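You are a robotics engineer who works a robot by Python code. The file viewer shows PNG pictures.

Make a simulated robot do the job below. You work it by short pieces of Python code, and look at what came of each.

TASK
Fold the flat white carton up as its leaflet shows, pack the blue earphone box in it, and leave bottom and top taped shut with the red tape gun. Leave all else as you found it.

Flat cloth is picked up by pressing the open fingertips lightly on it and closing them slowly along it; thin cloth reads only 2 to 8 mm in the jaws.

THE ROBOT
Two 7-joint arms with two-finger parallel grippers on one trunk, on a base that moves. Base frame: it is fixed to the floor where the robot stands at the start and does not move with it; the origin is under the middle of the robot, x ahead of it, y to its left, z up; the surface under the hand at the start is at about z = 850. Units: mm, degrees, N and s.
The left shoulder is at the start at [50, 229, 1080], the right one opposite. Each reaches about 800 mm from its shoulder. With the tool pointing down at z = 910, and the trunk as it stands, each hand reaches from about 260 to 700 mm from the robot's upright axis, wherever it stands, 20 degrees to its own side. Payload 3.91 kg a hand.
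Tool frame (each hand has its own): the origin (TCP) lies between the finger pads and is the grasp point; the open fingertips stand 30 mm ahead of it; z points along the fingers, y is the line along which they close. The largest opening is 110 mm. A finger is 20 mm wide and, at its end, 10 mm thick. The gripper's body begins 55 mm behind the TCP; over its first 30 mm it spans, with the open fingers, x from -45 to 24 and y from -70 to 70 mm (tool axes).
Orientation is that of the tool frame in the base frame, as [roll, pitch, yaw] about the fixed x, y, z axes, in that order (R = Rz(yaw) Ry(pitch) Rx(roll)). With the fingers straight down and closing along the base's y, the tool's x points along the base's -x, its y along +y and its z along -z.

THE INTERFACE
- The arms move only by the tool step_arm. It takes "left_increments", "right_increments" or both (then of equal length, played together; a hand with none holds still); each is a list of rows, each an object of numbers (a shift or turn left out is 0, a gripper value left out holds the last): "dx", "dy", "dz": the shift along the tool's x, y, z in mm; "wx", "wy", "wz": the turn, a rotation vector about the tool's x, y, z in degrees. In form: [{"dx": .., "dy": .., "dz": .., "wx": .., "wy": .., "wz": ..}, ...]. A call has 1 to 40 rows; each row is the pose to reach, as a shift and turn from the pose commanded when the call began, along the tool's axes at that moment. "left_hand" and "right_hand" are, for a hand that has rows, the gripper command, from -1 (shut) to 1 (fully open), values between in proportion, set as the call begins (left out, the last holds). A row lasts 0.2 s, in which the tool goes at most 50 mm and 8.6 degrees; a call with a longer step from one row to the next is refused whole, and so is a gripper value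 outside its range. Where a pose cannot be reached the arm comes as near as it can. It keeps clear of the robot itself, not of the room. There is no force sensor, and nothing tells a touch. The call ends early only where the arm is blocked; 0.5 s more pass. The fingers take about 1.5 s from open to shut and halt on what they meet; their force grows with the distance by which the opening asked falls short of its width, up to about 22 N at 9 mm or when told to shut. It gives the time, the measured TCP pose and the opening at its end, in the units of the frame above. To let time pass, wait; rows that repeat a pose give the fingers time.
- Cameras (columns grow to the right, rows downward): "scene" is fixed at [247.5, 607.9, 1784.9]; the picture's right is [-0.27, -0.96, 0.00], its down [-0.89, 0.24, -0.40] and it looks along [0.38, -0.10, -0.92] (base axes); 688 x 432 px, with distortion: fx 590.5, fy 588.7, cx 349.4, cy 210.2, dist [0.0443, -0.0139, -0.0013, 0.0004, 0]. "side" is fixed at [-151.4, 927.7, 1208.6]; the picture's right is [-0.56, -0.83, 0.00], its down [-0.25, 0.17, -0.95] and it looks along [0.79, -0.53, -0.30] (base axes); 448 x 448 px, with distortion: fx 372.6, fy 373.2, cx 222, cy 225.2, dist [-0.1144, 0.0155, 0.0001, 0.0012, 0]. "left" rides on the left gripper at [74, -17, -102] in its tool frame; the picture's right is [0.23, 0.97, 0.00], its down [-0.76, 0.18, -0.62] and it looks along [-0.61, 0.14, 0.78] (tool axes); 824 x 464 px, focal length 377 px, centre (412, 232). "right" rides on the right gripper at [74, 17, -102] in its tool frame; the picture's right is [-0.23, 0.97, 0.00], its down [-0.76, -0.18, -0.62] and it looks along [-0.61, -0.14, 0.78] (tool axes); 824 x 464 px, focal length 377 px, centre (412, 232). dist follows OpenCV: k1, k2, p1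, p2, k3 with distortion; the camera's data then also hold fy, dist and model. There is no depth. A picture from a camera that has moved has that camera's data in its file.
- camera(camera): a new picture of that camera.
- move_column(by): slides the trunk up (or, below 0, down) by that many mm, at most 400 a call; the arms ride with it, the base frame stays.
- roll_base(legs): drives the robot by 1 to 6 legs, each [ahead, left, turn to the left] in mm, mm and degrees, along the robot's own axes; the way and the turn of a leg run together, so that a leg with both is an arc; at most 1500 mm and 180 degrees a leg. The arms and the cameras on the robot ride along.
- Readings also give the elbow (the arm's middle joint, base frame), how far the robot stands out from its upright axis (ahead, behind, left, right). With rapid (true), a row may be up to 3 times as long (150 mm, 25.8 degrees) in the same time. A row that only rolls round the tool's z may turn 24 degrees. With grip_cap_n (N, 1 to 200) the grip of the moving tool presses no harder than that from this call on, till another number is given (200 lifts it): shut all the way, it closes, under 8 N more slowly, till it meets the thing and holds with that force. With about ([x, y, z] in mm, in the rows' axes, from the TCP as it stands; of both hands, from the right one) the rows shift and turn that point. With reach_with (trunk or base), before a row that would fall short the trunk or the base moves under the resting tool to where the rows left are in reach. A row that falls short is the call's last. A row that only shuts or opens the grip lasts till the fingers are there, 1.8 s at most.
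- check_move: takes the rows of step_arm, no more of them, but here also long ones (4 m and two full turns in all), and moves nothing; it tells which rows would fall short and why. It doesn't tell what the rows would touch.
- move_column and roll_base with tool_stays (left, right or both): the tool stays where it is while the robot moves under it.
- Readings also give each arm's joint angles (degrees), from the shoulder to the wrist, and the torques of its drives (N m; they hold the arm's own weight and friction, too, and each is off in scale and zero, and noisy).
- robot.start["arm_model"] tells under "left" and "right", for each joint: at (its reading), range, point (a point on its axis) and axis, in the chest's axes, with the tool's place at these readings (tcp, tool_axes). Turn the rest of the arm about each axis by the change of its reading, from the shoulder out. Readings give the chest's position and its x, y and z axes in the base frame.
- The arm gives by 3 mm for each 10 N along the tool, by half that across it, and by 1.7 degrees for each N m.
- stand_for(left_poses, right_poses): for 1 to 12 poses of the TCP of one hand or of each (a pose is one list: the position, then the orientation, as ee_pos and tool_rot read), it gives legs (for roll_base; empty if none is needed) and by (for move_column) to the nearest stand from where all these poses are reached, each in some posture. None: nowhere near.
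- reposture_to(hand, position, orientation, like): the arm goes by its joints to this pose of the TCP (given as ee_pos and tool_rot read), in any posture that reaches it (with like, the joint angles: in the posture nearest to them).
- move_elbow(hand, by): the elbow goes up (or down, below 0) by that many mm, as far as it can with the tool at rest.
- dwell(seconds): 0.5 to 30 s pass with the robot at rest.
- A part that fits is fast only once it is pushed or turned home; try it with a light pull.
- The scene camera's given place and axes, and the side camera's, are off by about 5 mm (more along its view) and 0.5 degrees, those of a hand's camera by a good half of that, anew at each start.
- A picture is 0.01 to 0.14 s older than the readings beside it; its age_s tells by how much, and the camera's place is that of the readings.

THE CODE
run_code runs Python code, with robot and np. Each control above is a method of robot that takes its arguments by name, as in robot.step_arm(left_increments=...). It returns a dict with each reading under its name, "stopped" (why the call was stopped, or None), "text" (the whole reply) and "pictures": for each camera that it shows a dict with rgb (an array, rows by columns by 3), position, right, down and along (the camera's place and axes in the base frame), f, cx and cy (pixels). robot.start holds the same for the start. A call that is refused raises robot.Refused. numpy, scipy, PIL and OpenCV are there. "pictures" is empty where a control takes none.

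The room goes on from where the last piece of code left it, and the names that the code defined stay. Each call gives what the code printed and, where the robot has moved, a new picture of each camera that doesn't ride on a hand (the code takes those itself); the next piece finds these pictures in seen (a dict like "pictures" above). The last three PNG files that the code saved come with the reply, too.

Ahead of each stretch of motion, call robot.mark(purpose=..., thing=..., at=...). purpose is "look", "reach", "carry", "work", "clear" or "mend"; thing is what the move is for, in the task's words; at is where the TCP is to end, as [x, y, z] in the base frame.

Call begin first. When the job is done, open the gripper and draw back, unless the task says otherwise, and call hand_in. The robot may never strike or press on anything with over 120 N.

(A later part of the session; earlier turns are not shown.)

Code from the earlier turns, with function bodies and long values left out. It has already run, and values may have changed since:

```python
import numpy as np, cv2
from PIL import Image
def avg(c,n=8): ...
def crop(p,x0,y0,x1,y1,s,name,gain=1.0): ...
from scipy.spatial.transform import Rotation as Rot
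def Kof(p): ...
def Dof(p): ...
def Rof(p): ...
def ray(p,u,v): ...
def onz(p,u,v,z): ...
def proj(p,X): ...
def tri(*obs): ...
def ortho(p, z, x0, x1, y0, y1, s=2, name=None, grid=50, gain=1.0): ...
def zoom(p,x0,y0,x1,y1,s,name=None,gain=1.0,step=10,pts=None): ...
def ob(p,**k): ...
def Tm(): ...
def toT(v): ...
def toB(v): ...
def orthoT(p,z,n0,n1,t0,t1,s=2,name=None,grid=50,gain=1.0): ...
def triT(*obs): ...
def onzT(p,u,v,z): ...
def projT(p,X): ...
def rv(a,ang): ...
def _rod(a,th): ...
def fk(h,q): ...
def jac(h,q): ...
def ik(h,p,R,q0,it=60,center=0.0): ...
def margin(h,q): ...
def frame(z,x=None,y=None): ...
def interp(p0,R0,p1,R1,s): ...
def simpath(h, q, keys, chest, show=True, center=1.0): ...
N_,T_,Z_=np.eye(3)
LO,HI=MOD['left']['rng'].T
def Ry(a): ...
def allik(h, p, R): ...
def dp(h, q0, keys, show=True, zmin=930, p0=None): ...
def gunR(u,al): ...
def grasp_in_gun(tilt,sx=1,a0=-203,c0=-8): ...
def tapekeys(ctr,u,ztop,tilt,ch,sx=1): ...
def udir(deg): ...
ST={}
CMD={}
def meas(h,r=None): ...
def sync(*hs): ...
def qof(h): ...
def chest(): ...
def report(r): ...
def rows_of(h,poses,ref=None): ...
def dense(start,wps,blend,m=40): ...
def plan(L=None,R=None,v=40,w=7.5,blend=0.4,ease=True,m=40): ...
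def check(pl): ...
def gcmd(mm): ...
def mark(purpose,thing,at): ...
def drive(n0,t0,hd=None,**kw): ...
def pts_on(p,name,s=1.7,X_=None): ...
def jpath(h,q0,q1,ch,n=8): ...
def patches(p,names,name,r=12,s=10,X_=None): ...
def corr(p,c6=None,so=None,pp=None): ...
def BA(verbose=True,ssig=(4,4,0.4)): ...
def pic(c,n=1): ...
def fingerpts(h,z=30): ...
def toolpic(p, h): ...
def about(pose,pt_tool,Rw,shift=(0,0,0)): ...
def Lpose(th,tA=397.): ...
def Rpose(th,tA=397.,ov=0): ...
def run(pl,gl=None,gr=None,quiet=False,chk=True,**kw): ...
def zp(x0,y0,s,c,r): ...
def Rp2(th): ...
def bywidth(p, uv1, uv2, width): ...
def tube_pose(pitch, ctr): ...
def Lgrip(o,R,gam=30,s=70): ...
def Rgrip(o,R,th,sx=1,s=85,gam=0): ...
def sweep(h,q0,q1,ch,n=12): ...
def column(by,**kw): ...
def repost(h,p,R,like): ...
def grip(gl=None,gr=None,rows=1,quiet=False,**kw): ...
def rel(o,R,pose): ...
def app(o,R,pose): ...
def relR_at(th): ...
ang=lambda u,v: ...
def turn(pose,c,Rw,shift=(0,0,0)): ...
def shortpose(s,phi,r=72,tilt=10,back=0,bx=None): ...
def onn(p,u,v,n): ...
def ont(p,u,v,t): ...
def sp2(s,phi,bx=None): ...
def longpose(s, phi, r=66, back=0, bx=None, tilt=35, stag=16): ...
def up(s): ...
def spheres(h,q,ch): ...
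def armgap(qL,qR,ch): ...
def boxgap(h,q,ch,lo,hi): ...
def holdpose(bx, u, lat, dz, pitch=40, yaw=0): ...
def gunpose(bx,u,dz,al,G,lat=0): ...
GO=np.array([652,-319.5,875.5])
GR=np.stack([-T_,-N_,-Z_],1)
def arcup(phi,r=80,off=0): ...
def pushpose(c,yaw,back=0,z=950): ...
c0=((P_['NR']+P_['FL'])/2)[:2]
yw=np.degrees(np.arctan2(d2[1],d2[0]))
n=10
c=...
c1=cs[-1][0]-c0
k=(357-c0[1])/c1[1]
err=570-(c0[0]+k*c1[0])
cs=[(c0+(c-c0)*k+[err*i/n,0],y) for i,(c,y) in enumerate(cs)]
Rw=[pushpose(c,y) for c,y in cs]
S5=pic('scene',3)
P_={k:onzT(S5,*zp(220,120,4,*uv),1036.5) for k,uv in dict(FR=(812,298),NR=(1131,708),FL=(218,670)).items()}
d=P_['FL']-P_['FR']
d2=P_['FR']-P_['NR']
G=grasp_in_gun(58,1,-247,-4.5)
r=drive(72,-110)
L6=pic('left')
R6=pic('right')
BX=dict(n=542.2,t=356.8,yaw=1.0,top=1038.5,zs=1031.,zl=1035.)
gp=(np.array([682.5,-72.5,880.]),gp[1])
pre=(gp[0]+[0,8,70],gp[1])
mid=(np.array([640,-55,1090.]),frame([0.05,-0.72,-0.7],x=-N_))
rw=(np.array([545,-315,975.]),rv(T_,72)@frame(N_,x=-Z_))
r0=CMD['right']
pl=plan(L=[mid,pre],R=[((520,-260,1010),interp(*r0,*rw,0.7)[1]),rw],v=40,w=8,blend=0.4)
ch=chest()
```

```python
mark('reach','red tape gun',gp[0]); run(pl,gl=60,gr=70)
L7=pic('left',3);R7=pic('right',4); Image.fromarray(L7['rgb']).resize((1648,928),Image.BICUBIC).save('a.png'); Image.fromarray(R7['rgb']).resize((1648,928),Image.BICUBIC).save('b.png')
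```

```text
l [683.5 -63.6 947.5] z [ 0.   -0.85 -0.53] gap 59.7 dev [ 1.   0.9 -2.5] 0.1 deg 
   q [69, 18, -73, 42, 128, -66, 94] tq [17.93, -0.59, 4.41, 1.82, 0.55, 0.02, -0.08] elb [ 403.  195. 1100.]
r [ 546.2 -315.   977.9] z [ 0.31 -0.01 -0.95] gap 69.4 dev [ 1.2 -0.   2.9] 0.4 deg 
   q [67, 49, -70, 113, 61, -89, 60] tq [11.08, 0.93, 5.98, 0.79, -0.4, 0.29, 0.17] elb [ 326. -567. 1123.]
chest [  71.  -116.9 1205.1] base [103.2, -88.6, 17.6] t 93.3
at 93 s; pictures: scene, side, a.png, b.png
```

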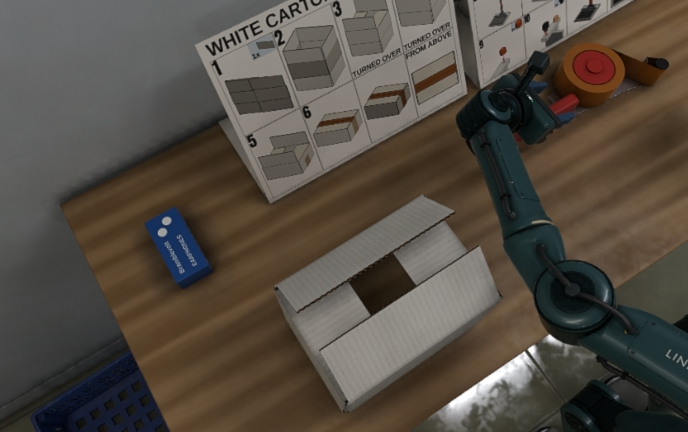

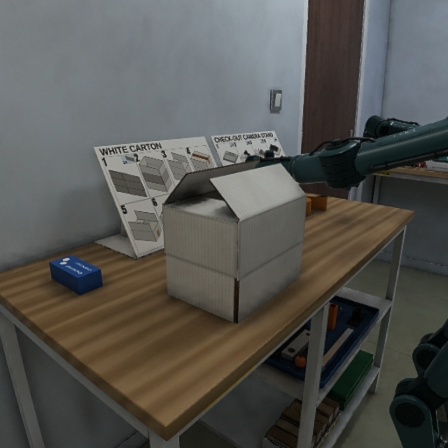

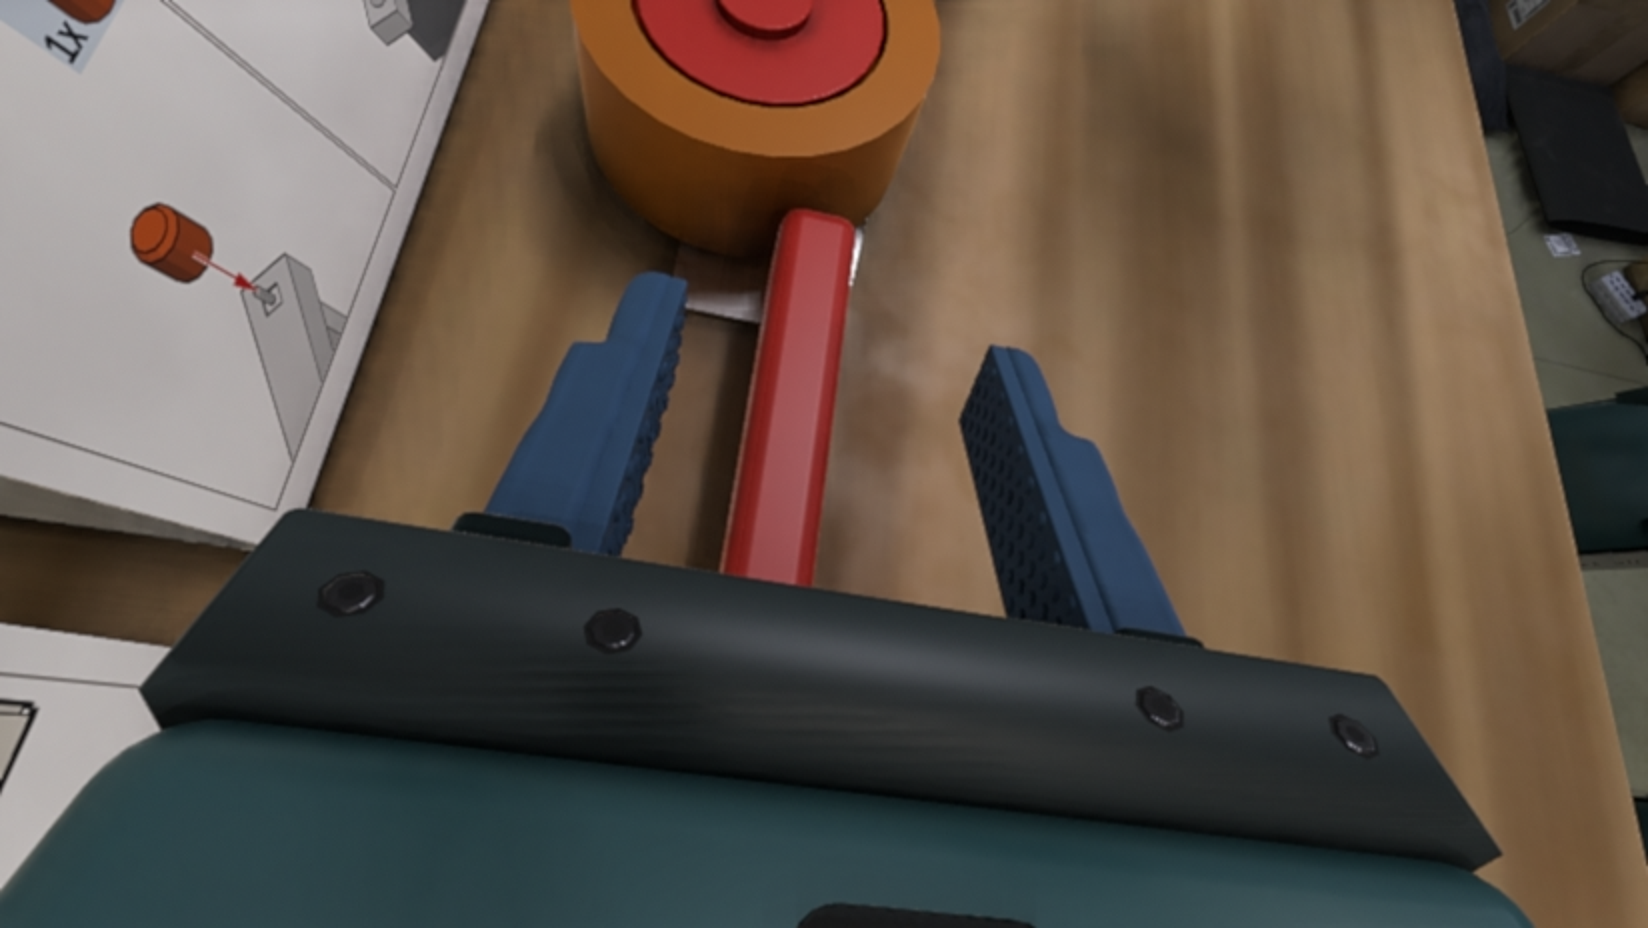

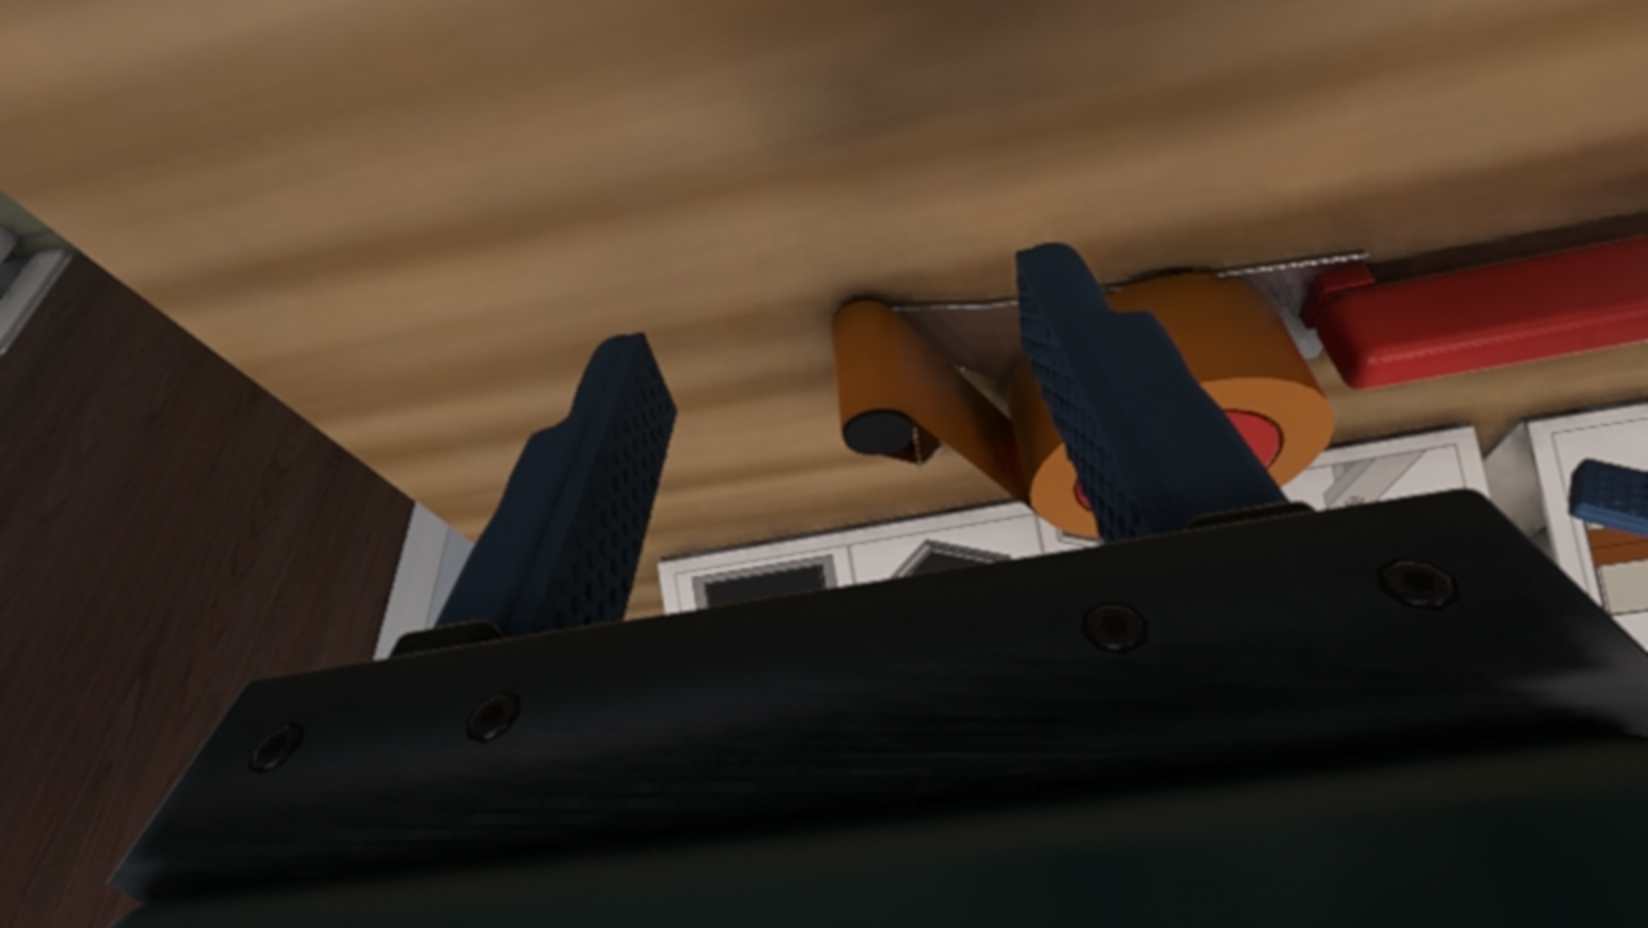

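```python
zoom(R7,400,135,530,260,9,'a.png',1.9)
Sg=pic('scene',6)
print('roller top',triT((R7,439,216),(Sg,490+1207/7-.5,20+306/7-.5)))
Image.fromarray(np.hstack([orthoT(R7,900,630,700,-345,-275,9,None,10,2.2),orthoT(Sg,900,630,700,-345,-275,9,None,10,1.8)])).save('b.png')
Image.fromarray(np.vstack([orthoT(L7,890,650,715,-170,-10,8,None,10,1.2),orthoT(R7,890,650,715,-170,-10,8,None,10,1.8)])).save('c.png')
```

```text
roller top (array([ 649.8, -316.9,  904.3]), [0.4, 0.4])
at 93 s; pictures: a.png, b.png, c.png
```

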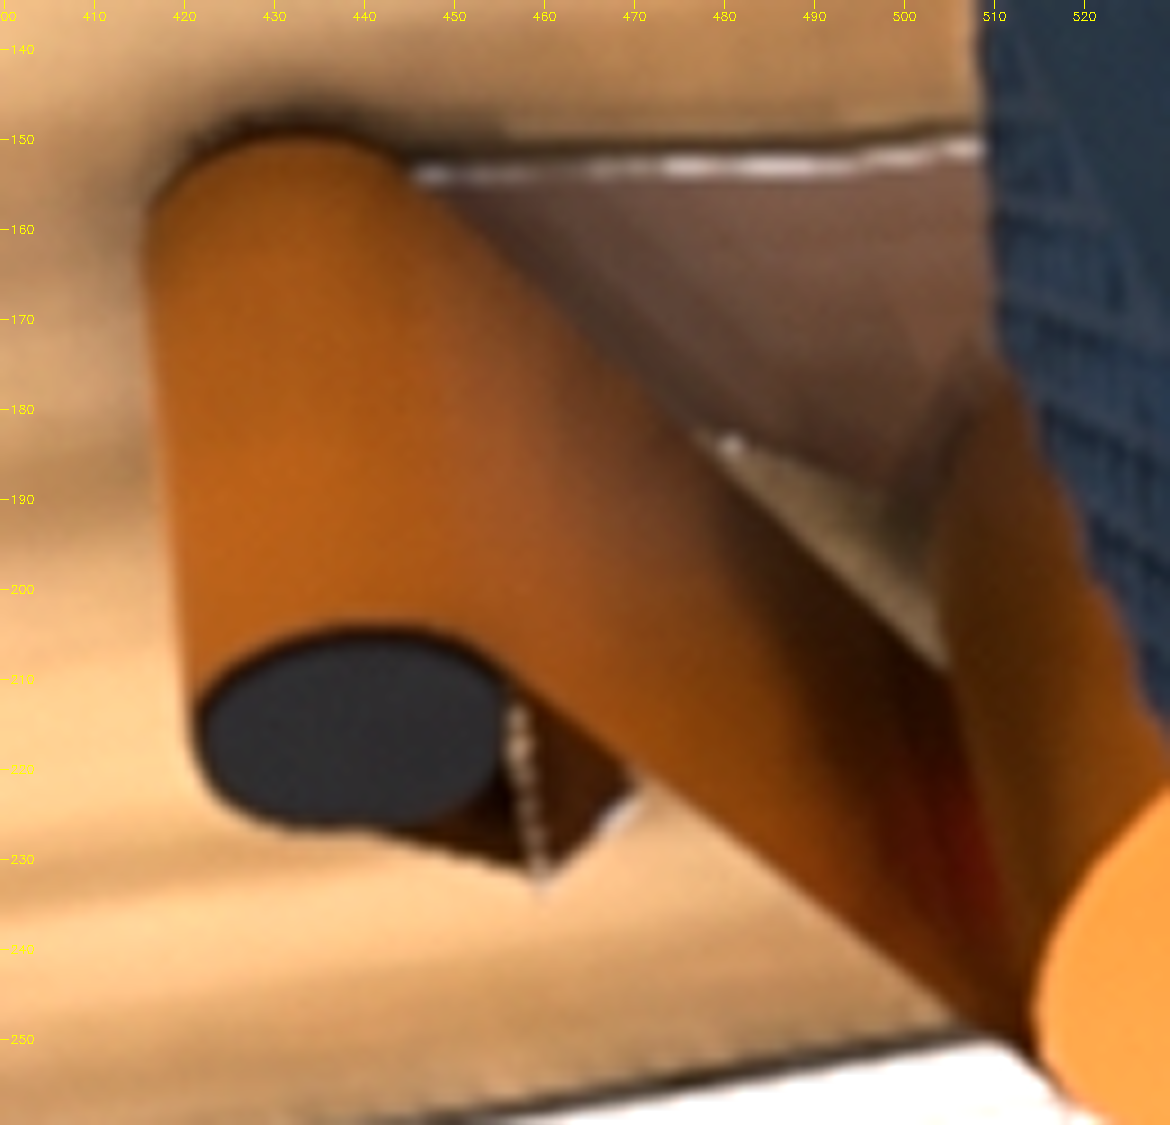

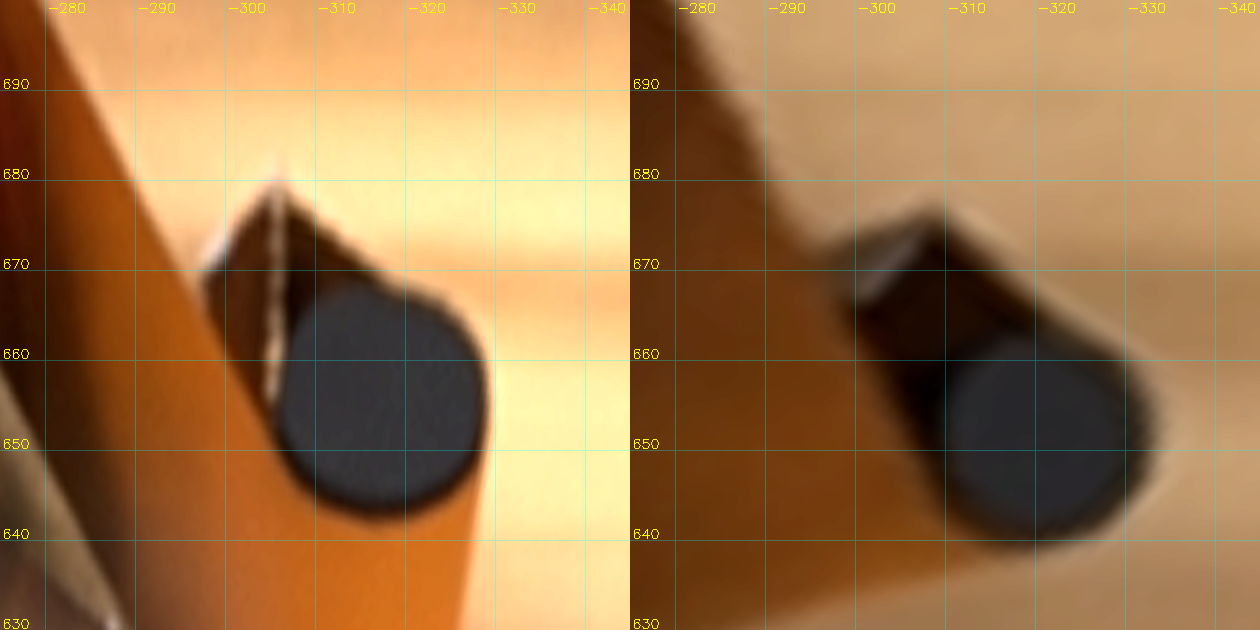

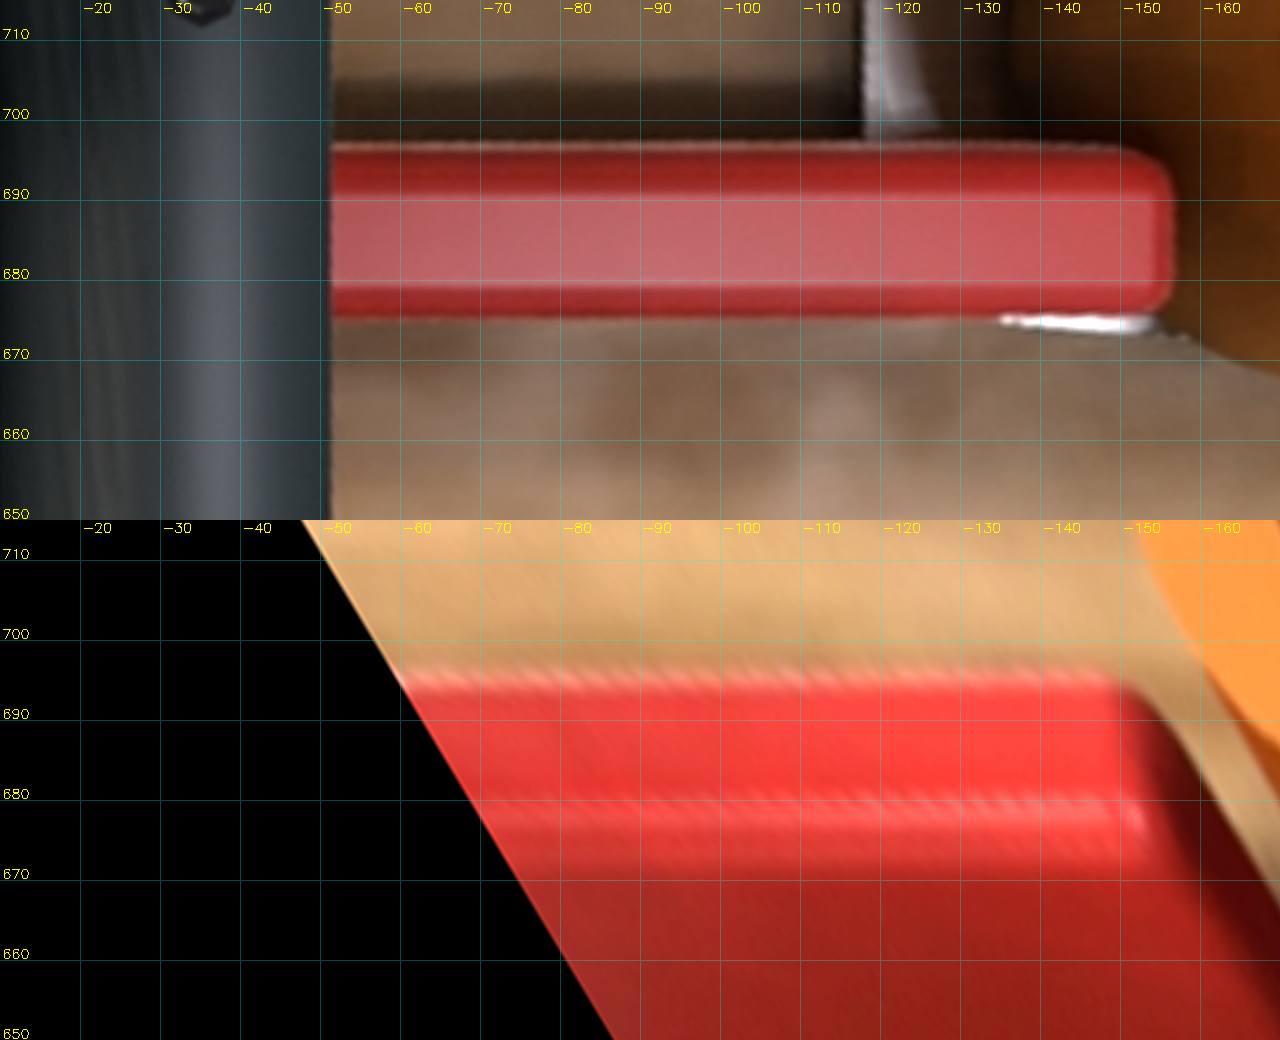

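```python
gp=(np.array([684.5,-73,881.]),gp[1])
mark('reach','red tape gun',gp[0]); run(plan(L=[gp],v=20))
grip(gl=0); report(ST['r'])
L7=pic('left',3);R7=pic('right',3); Image.fromarray(np.vstack([L7['rgb'],R7['rgb']])).save('a.png')
```

```text
l [686.2 -71.8 878.7] z [-0.   -0.85 -0.53] gap 59.7 dev [ 1.7  1.2 -2.3] 0.2 deg 
   q [65, 7, -70, 19, 128, -71, 80] tq [17.94, -0.66, 2.47, 2.01, 0.5, -0.06, 0.09] elb [ 409.  131. 1082.]
r [ 546.2 -315.   977.8] z [ 0.31 -0.01 -0.95] gap 69.4 dev [ 1.2 -0.   2.8] 0.4 deg 
   q [67, 49, -70, 113, 61, -89, 60] tq [11.06, 1.13, 6.34, 0.57, -0.41, 0.29, 0.25] elb [ 326. -567. 1123.]
chest [  71.  -116.9 1205.1] base [103.2, -88.6, 17.6] t 94.7
gaps 21.7 69.4 None
l [686.7 -71.6 879.2] z [-0.   -0.85 -0.53] gap 21.7 dev [ 2.2  1.4 -1.8] 0.2 deg 
   q [66, 6, -70, 18, 128, -71, 80] tq [18.22, -0.95, 2.45, 1.96, 0.61, -0.03, 0.05] elb [ 406.  126. 1080.]
r [ 546.2 -315.   977.8] z [ 0.31 -0.01 -0.95] gap 69.4 dev [ 1.2 -0.   2.8] 0.4 deg 
   q [67, 49, -70, 113, 61, -89, 60] tq [10.99, 1.32, 6.47, 1.02, -0.43, 0.29, 0.16] elb [ 326. -567. 1123.]
chest [  71.  -116.9 1205.1] base [103.2, -88.6, 17.6] t 95.7
at 96 s; pictures: scene, side, a.png
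```

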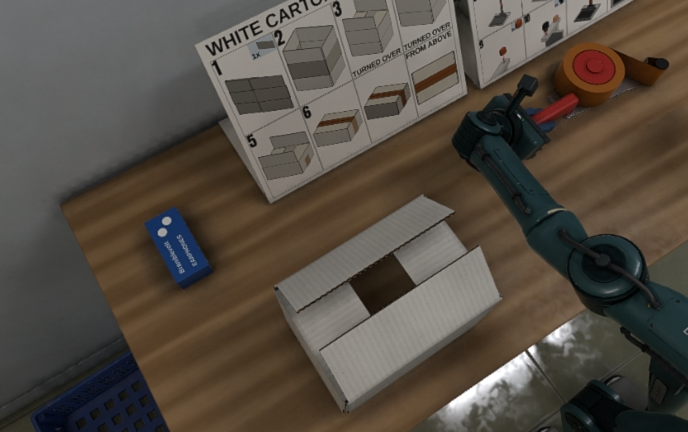

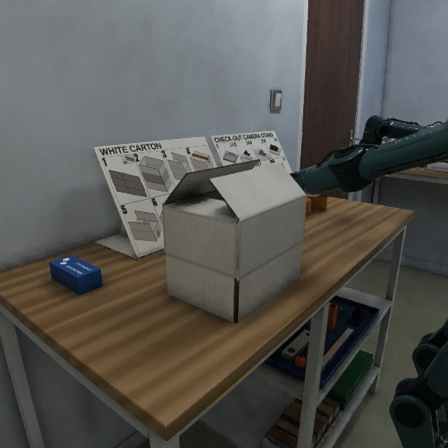

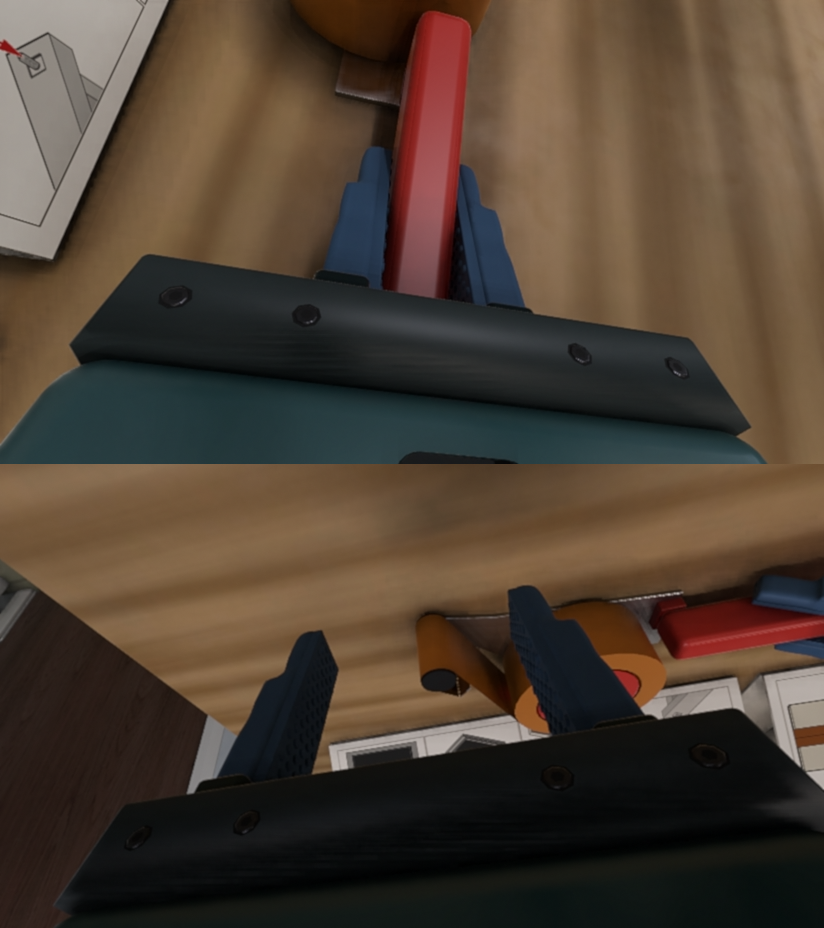

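```python
GO=np.array([654.7,-318.5,877.]); G=rel(GO,GR,meas('left')); GRASP0=meas('left'); print(G[0],G[1].round(2)); Lref=L7
def gun_at(o,Rg): return app(np.array(o,float),Rg,G)
def gun_now():
    p,R=meas('left'); Rg=R@G[1].T; return p-Rg@G[0],Rg
for n0,t0 in ((37,200),(37,230),(65,230),(65,200)):
    ch=np.array([n0,t0,1205])
    K=[(nm,*gunpose(BX,u,dz,al,G),ch) for nm,u,dz,al in (('K0',-160,-50,104),('K2',-134,0,104),('K3',-50,12,92),('K3b',60,12,80),('K4',122,12,50),('K6',134,-62,35),('K7',134,-62,65))]
    rl=dp('left',None,K,show=(t0==230 and n0==37))
    rr=dp('right',None,[('h1',*holdpose(BX,55,10,0,40,15),ch),('h2',*holdpose(BX,55,-60,0,40,15),ch)],show=False)
    print(n0,t0,'L',rl and round(rl['cost']),'R',rr and (round(rr['cost']),rr['h1'].round(0).astype(int).tolist()),rl and rr and [armgap(rl[k],rr[j],ch)[0] for k,j in (('K0','h1'),('K2','h1'),('K3','h1'),('K3','h2'),('K3b','h2'),('K4','h2'),('K6','h2'),('K7','h2'))])
Rup=gunR(T_,95)
def slerp(R0,R1,s): return interp(np.zeros(3),R0,np.zeros(3),R1,s)[1]
gw=[gun_at(GO+[0,3,22],rv(N_,4)@GR),gun_at([650,-280,925],slerp(GR,Rup,0.3)),gun_at([615,-220,965],slerp(GR,Rup,0.65)),gun_at([577,-185,1000],Rup)]
print((rv(N_,4)@GR)[:,0]); ch=chest(); dp('left',qof('left'),[(str(i),*w,ch) for i,w in enumerate(gw)]); pl=plan(L=gw,v=35,w=7,blend=0.5); check(pl);
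```

```text
[-246.91545116  -32.00857164   -2.2       ] [[ 0.53 -0.    0.85]
 [-0.    1.    0.  ]
 [-0.85 -0.    0.53]]
37 200 L 895 R (158, [87, -14, -90, 77, 38, -79, 80]) [-5, 46, 94, 92, 116, 159, 164, 150]
l K0       q [121 -18 -98  56  90 -95  67] marg 5 jump 0 elb [ 336  345 1351] wr [ 444   65 1376]
l K2       q [127 -14 -98  56  94 -96  63] marg 9 jump 6 elb [ 325  364 1380] wr [ 443   91 1426]
l K3       q [127  17 -92  85  94 -92  68] marg 20 jump 13 elb [ 328  529 1388] wr [ 440  258 1457]
l K3b      q [131  47 -97  98 100 -83  56] marg 26 jump 8 elb [ 260  672 1351] wr [ 437  454 1458]
l K4       q [ 133   76 -109   88  125  -70   26] marg 37 jump 8 elb [ 160  755 1264] wr [ 432  714 1384]
l K6       q [ 125   84 -123   81  148  -61    1] marg 16 jump 10 elb [ 133  766 1224] wr [ 431  804 1237]
l K7       q [ 129   73 -108  101  108  -67   37] marg 34 jump 18 elb [ 174  751 1267] wr [ 434  632 1360]
  cost 994
37 230 L 994 R (69, [85, -9, -89, 84, 36, -81, 80]) [-1, 51, 96, 103, 116, 176, 182, 150]
65 230 L 1115 R (75, [85, -9, -89, 89, 36, -85, 83]) [-3, 50, 95, 88, 116, 138, 142, 134]
65 200 L 1017 R (167, [87, -14, -90, 82, 37, -83, 84]) [-11, 43, 93, 83, 102, 123, 126, 116]
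[ 0.         -0.99756405 -0.06975647]
left NO SOLUTION on way to 1 [718. -76. 979.] wrist dist 614
check (20 rows): left hand would fall short: row 4, 5, 6, 7, 8, 9, 10, 11 (row 4: joint 4 at its end (1 is at the shoulder); short by 10.0 mm and 2.0 degrees; another posture of the arm reaches the last pose; with reach_with the robot looks for a place from which the rows are in reach)
at 96 s; pictures: scene, side
```

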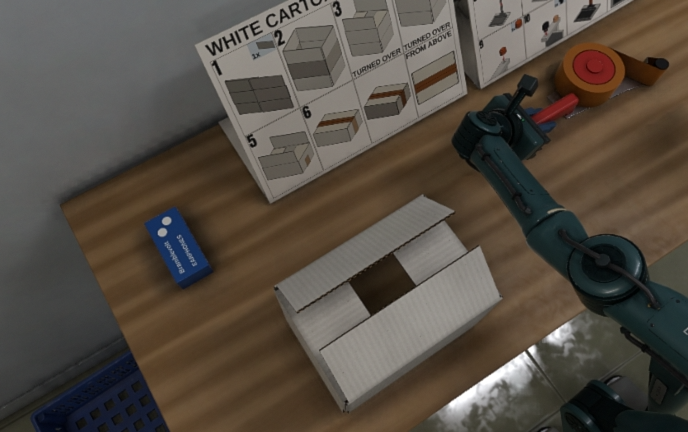

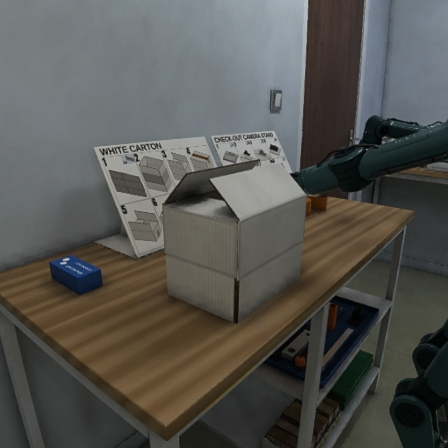

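```python
ch=np.array([37,215,1205])
K=[(nm,*gunpose(BX,u,dz,al,G),ch) for nm,u,dz,al in (('K0',-150,-50,102),('K2',-134,0,102))]
rl=dp('left',None,K); 
for pit,yw in ((40,15),(40,28),(35,25)):
    rr=dp('right',None,[('h1',*holdpose(BX,55,10,0,pit,yw),ch)]); g,i=armgap(rl['K0'],rr['h1'],ch); print(g,i,spheres('left',rl['K0'],ch)[0][i[0]].round(0),spheres('right',rr['h1'],ch)[0][i[1]].round(0))
def GRot(rho,psi): return rv(Z_,psi)@rv(N_,rho)@GR
print(np.degrees(Rot.from_matrix(GRot(90,-90)@gunR(T_,90).T).magnitude()))
gw=[gun_at(GO+[-2,3,22],GRot(4,0)),gun_at([640,-270,925],GRot(32,-2)),gun_at([610,-215,960],GRot(62,-22)),gun_at([585,-190,985],GRot(82,-58)),gun_at([577,-185,1000],Rup)]
ch=chest(); dp('left',qof('left'),[(str(i),*w,ch) for i,w in enumerate(gw)])
Rh=holdpose(BX,55,10,0,40,20)[1]; rw=(np.array([440,-330,1110.]),Rh); r0=CMD['right']
pl=plan(L=gw,R=[interp(*r0,*rw,s) for s in (.15,.5,.8,.95,1)],v=35,w=7,blend=0.5); check(pl);
```

```text
l K0       q [120 -10 -95  66  87 -95  70] marg 13 jump 0 elb [ 350  373 1355] wr [ 443   89 1381]
l K2       q [125  -8 -94  63  91 -97  65] marg 15 jump 5 elb [ 337  381 1379] wr [ 443  105 1431]
  cost 49
r h1       q [ 84 -11 -88  81  35 -81  79] marg 12 jump 0 elb [ 386   67 1177] wr [ 395  367 1188]
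  cost 23
11 (np.int64(15), np.int64(3)) [ 413.   94. 1270.] [ 386.   67. 1177.]
r h1       q [ 83  -5 -86  86  38 -71  68] marg 18 jump 0 elb [ 392   34 1170] wr [ 409  333 1188]
  cost 3
29 (np.int64(15), np.int64(3)) [ 413.   94. 1270.] [ 392.   34. 1170.]
r h1       q [ 81  -5 -87  88  29 -73  74] marg 18 jump 0 elb [ 390   35 1159] wr [ 394  335 1173]
  cost 3
38 (np.int64(15), np.int64(3)) [ 413.   94. 1270.] [ 390.   35. 1159.]
1.8330800608865402e-14
left NO SOLUTION on way to 2 [ 682. -107. 1149.] wrist dist 613
check (22 rows): left hand would fall short: row 10, 11, 12, 13, 14 (row 10: the arm is stretched; short by 9.0 mm and 3.0 degrees; another posture of the arm reaches the last pose; with reach_with the robot looks for a place from which the rows are in reach)
right hand would fall short: row 11, 12, 13, 14, 15, 16, 17, 18, 19, 20, 21, 22 (row 11: joint 4 at its end (1 is at the shoulder); short by 10.0 mm and 2.0 degrees; the last pose is in reach with the trunk moved by -100.0 mm; with reach_with the robot looks for a place from which the rows are in reach)
at 96 s; pictures: scene, side
```

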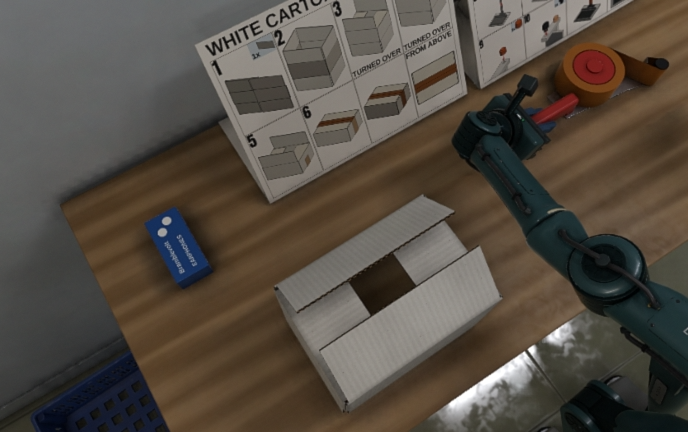

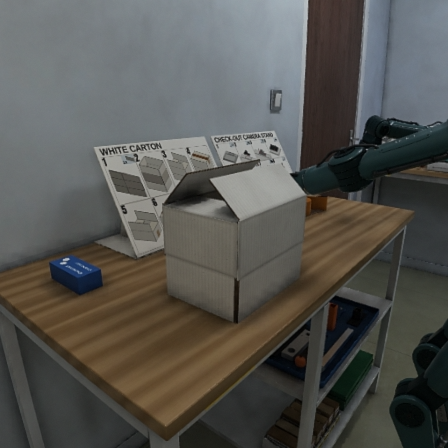

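```python
gw=[gun_at(GO+[-3,5,22],GRot(4,0)),gun_at([622,-255,925],GRot(32,-2)),gun_at([572,-180,960],GRot(62,-22)),gun_at([562,-165,985],GRot(82,-58)),gun_at([577,-180,1000],Rup)]
ch=chest(); dp('left',qof('left'),[(str(i),*w,ch) for i,w in enumerate(gw)])
Rh=holdpose(BX,55,10,0,40,22)[1]; rw=(np.array([500,-360,1050.]),Rh); r0=CMD['right']
pl=plan(L=gw,R=[interp(*r0,*rw,s) for s in (.25,.6,.85,.95,1)],v=35,w=7,blend=0.5)
mark('carry','red tape gun',gw[-1][0]); run(pl,gr=50)
L8=pic('left',3);R8=pic('right',3); Image.fromarray(np.vstack([L8['rgb'],R8['rgb']])).save('a.png')
```

```text
l 0        q [ 67  15 -73  38 123 -67  94] marg 36 jump 20 elb [ 404  175 1094] wr [ 684   86 1031]
l 1        q [ 92  21 -90  59 113 -77 124] marg 38 jump 11 elb [ 417  205 1218] wr [ 664   35 1229]
l 2        q [ 113   -1 -104   42  112  -99  110] marg 16 jump 6 elb [ 408   87 1320] wr [ 639  -99 1369]
l 3        q [ 121  -11 -102   51  101  -97   90] marg 12 jump 5 elb [ 380   33 1358] wr [ 540 -217 1403]
l 4        q [124 -11 -97  63  94 -88  71] marg 12 jump 5 elb [ 371   33 1372] wr [ 474 -248 1403]
  cost 681
l [ 575.4 -233.7 1242. ] z [ 0.53  0.08 -0.85] gap 0.0 dev [ 0.6 -0.3 -1.2] 0.4 deg 
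   q [123, -11, -95, 63, 92, -90, 71] tq [13.69, 4.9, 4.02, -1.69, -0.5, 0.09, -0.05] elb [ 375.   34. 1368.]
r [ 500.6 -360.4 1051.6] z [ 0.7   0.3  -0.65] gap 49.8 dev [ 0.6 -0.4  1.6] 0.4 deg 
   q [58, 82, -64, 138, 51, -49, 44] tq [5.54, 3.65, 5.92, 0.29, -0.53, 0.6, 0.23] elb [ 179. -649. 1182.]
chest [  71.2 -116.1 1204.9] base [103.2, -88.6, 17.6] t 100.8
at 101 s; pictures: scene, side, a.png
```

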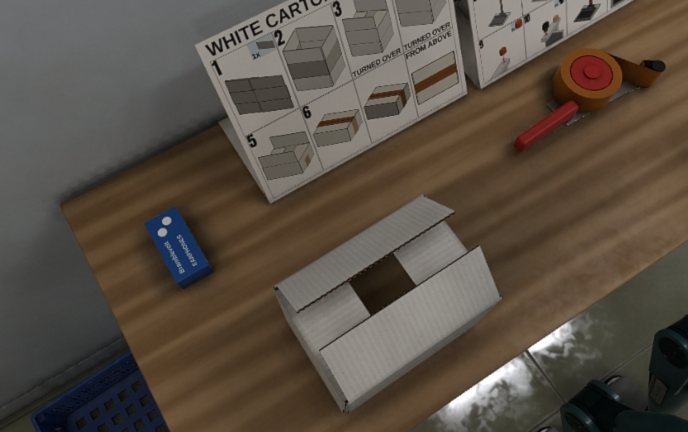

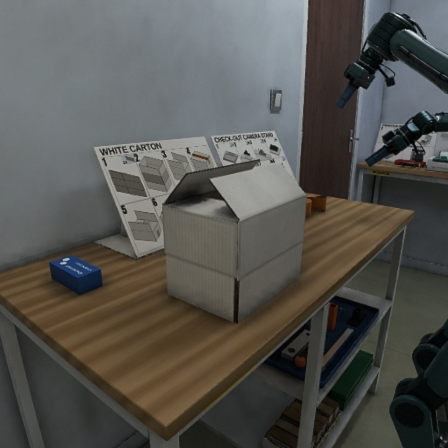

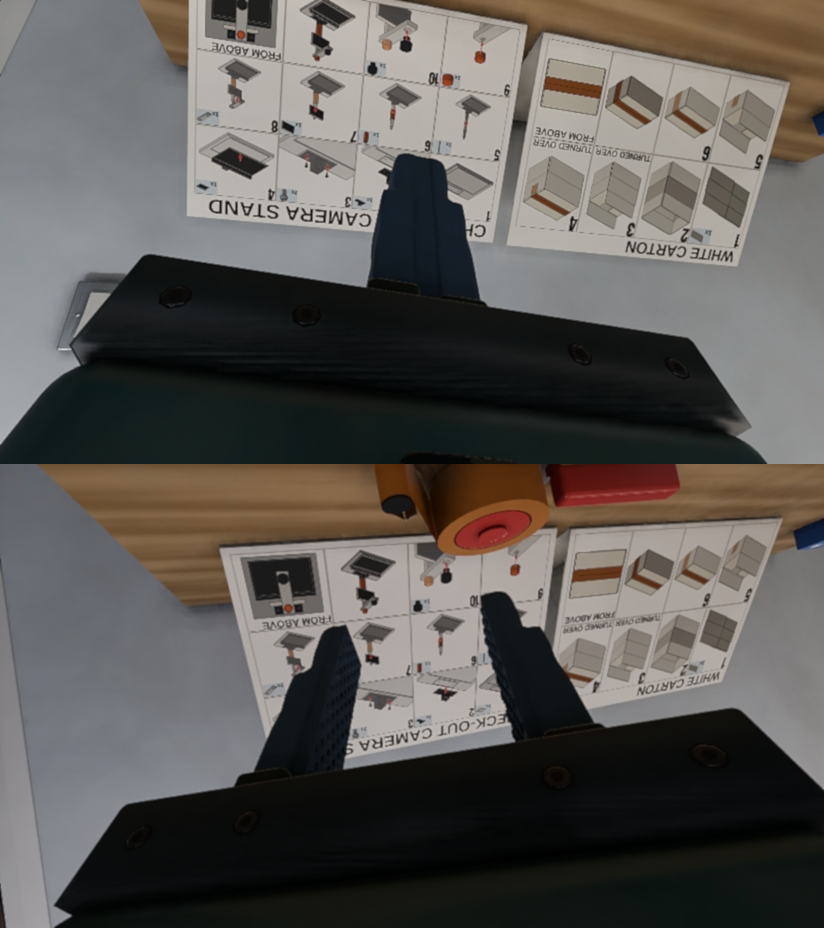

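```python
Sg=pic('scene',6)
orthoT(Sg,890,620,780,-340,0,4,'a.png',20,1.5); orthoT(Sg,902,620,780,-340,0,4,'b.png',20,1.5); orthoT(R8,890,620,780,-340,0,4,'c.png',20,1.8)
```

```text
at 101 s; pictures: a.png, b.png, c.png
```

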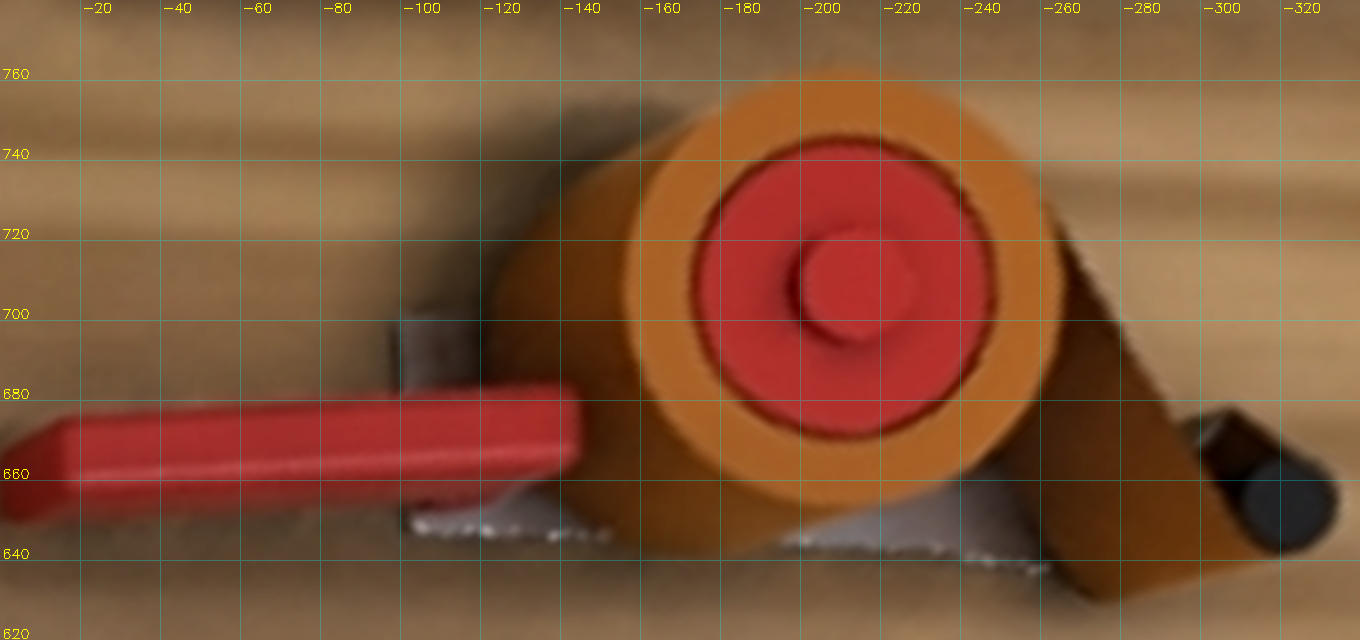

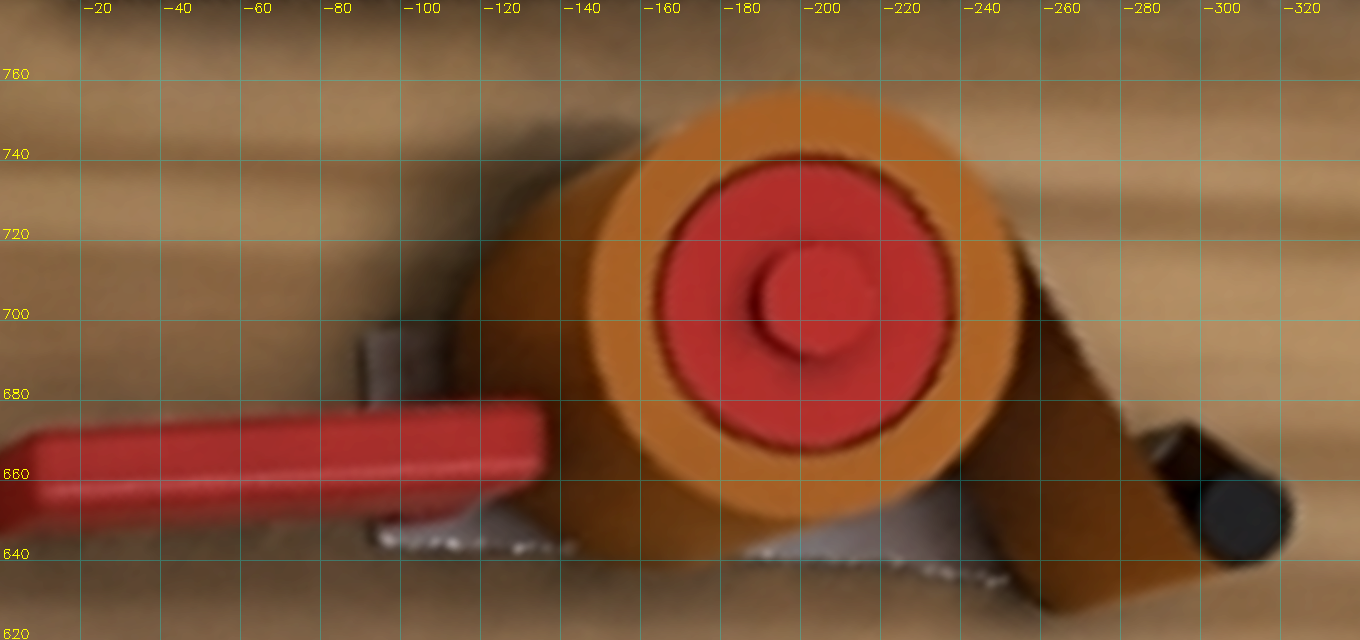

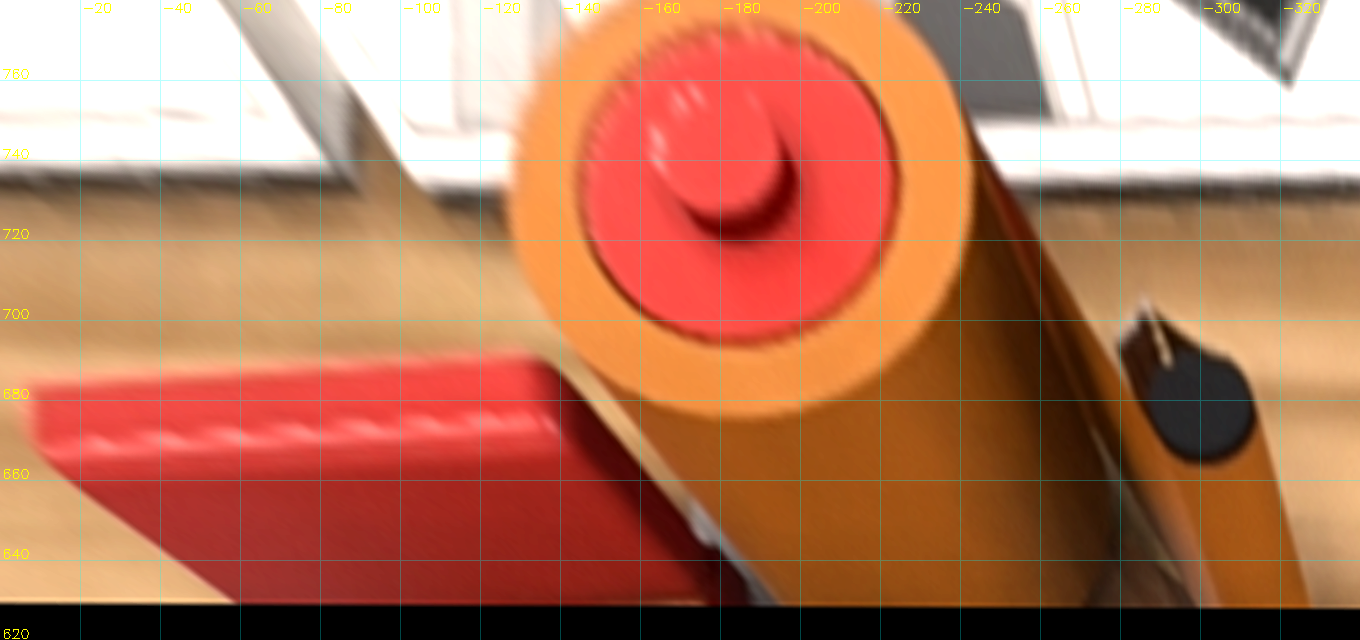

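```python
print(LO,HI)
sc=pic('scene',3); sd=pic('side',3); lf=pic('left',2)
Image.fromarray(cv2.resize(sc['rgb'],None,fx=2,fy=2,interpolation=cv2.INTER_CUBIC)).save('a.png')
Image.fromarray(cv2.resize(sd['rgb'],None,fx=2,fy=2,interpolation=cv2.INTER_CUBIC)).save('b.png')
Image.fromarray(lf['rgb']).save('c.png')
report(ST['r'])
```

```text
[ -66.  -23. -147.    2. -164. -115. -172.] [170. 147. 147. 144. 164. 115. 172.]
l [ 575.4 -233.7 1242. ] z [ 0.53  0.08 -0.85] gap 0.0 dev [ 0.6 -0.3 -1.2] 0.4 deg 
   q [123, -11, -95, 63, 92, -90, 71] tq [13.69, 4.9, 4.02, -1.69, -0.5, 0.09, -0.05] elb [ 375.   34. 1368.]
r [ 500.6 -360.4 1051.6] z [ 0.7   0.3  -0.65] gap 49.8 dev [ 0.6 -0.4  1.6] 0.4 deg 
   q [58, 82, -64, 138, 51, -49, 44] tq [5.54, 3.65, 5.92, 0.29, -0.53, 0.6, 0.23] elb [ 179. -649. 1182.]
chest [  71.2 -116.1 1204.9] base [103.2, -88.6, 17.6] t 100.8
at 101 s; pictures: a.png, b.png, c.png
```

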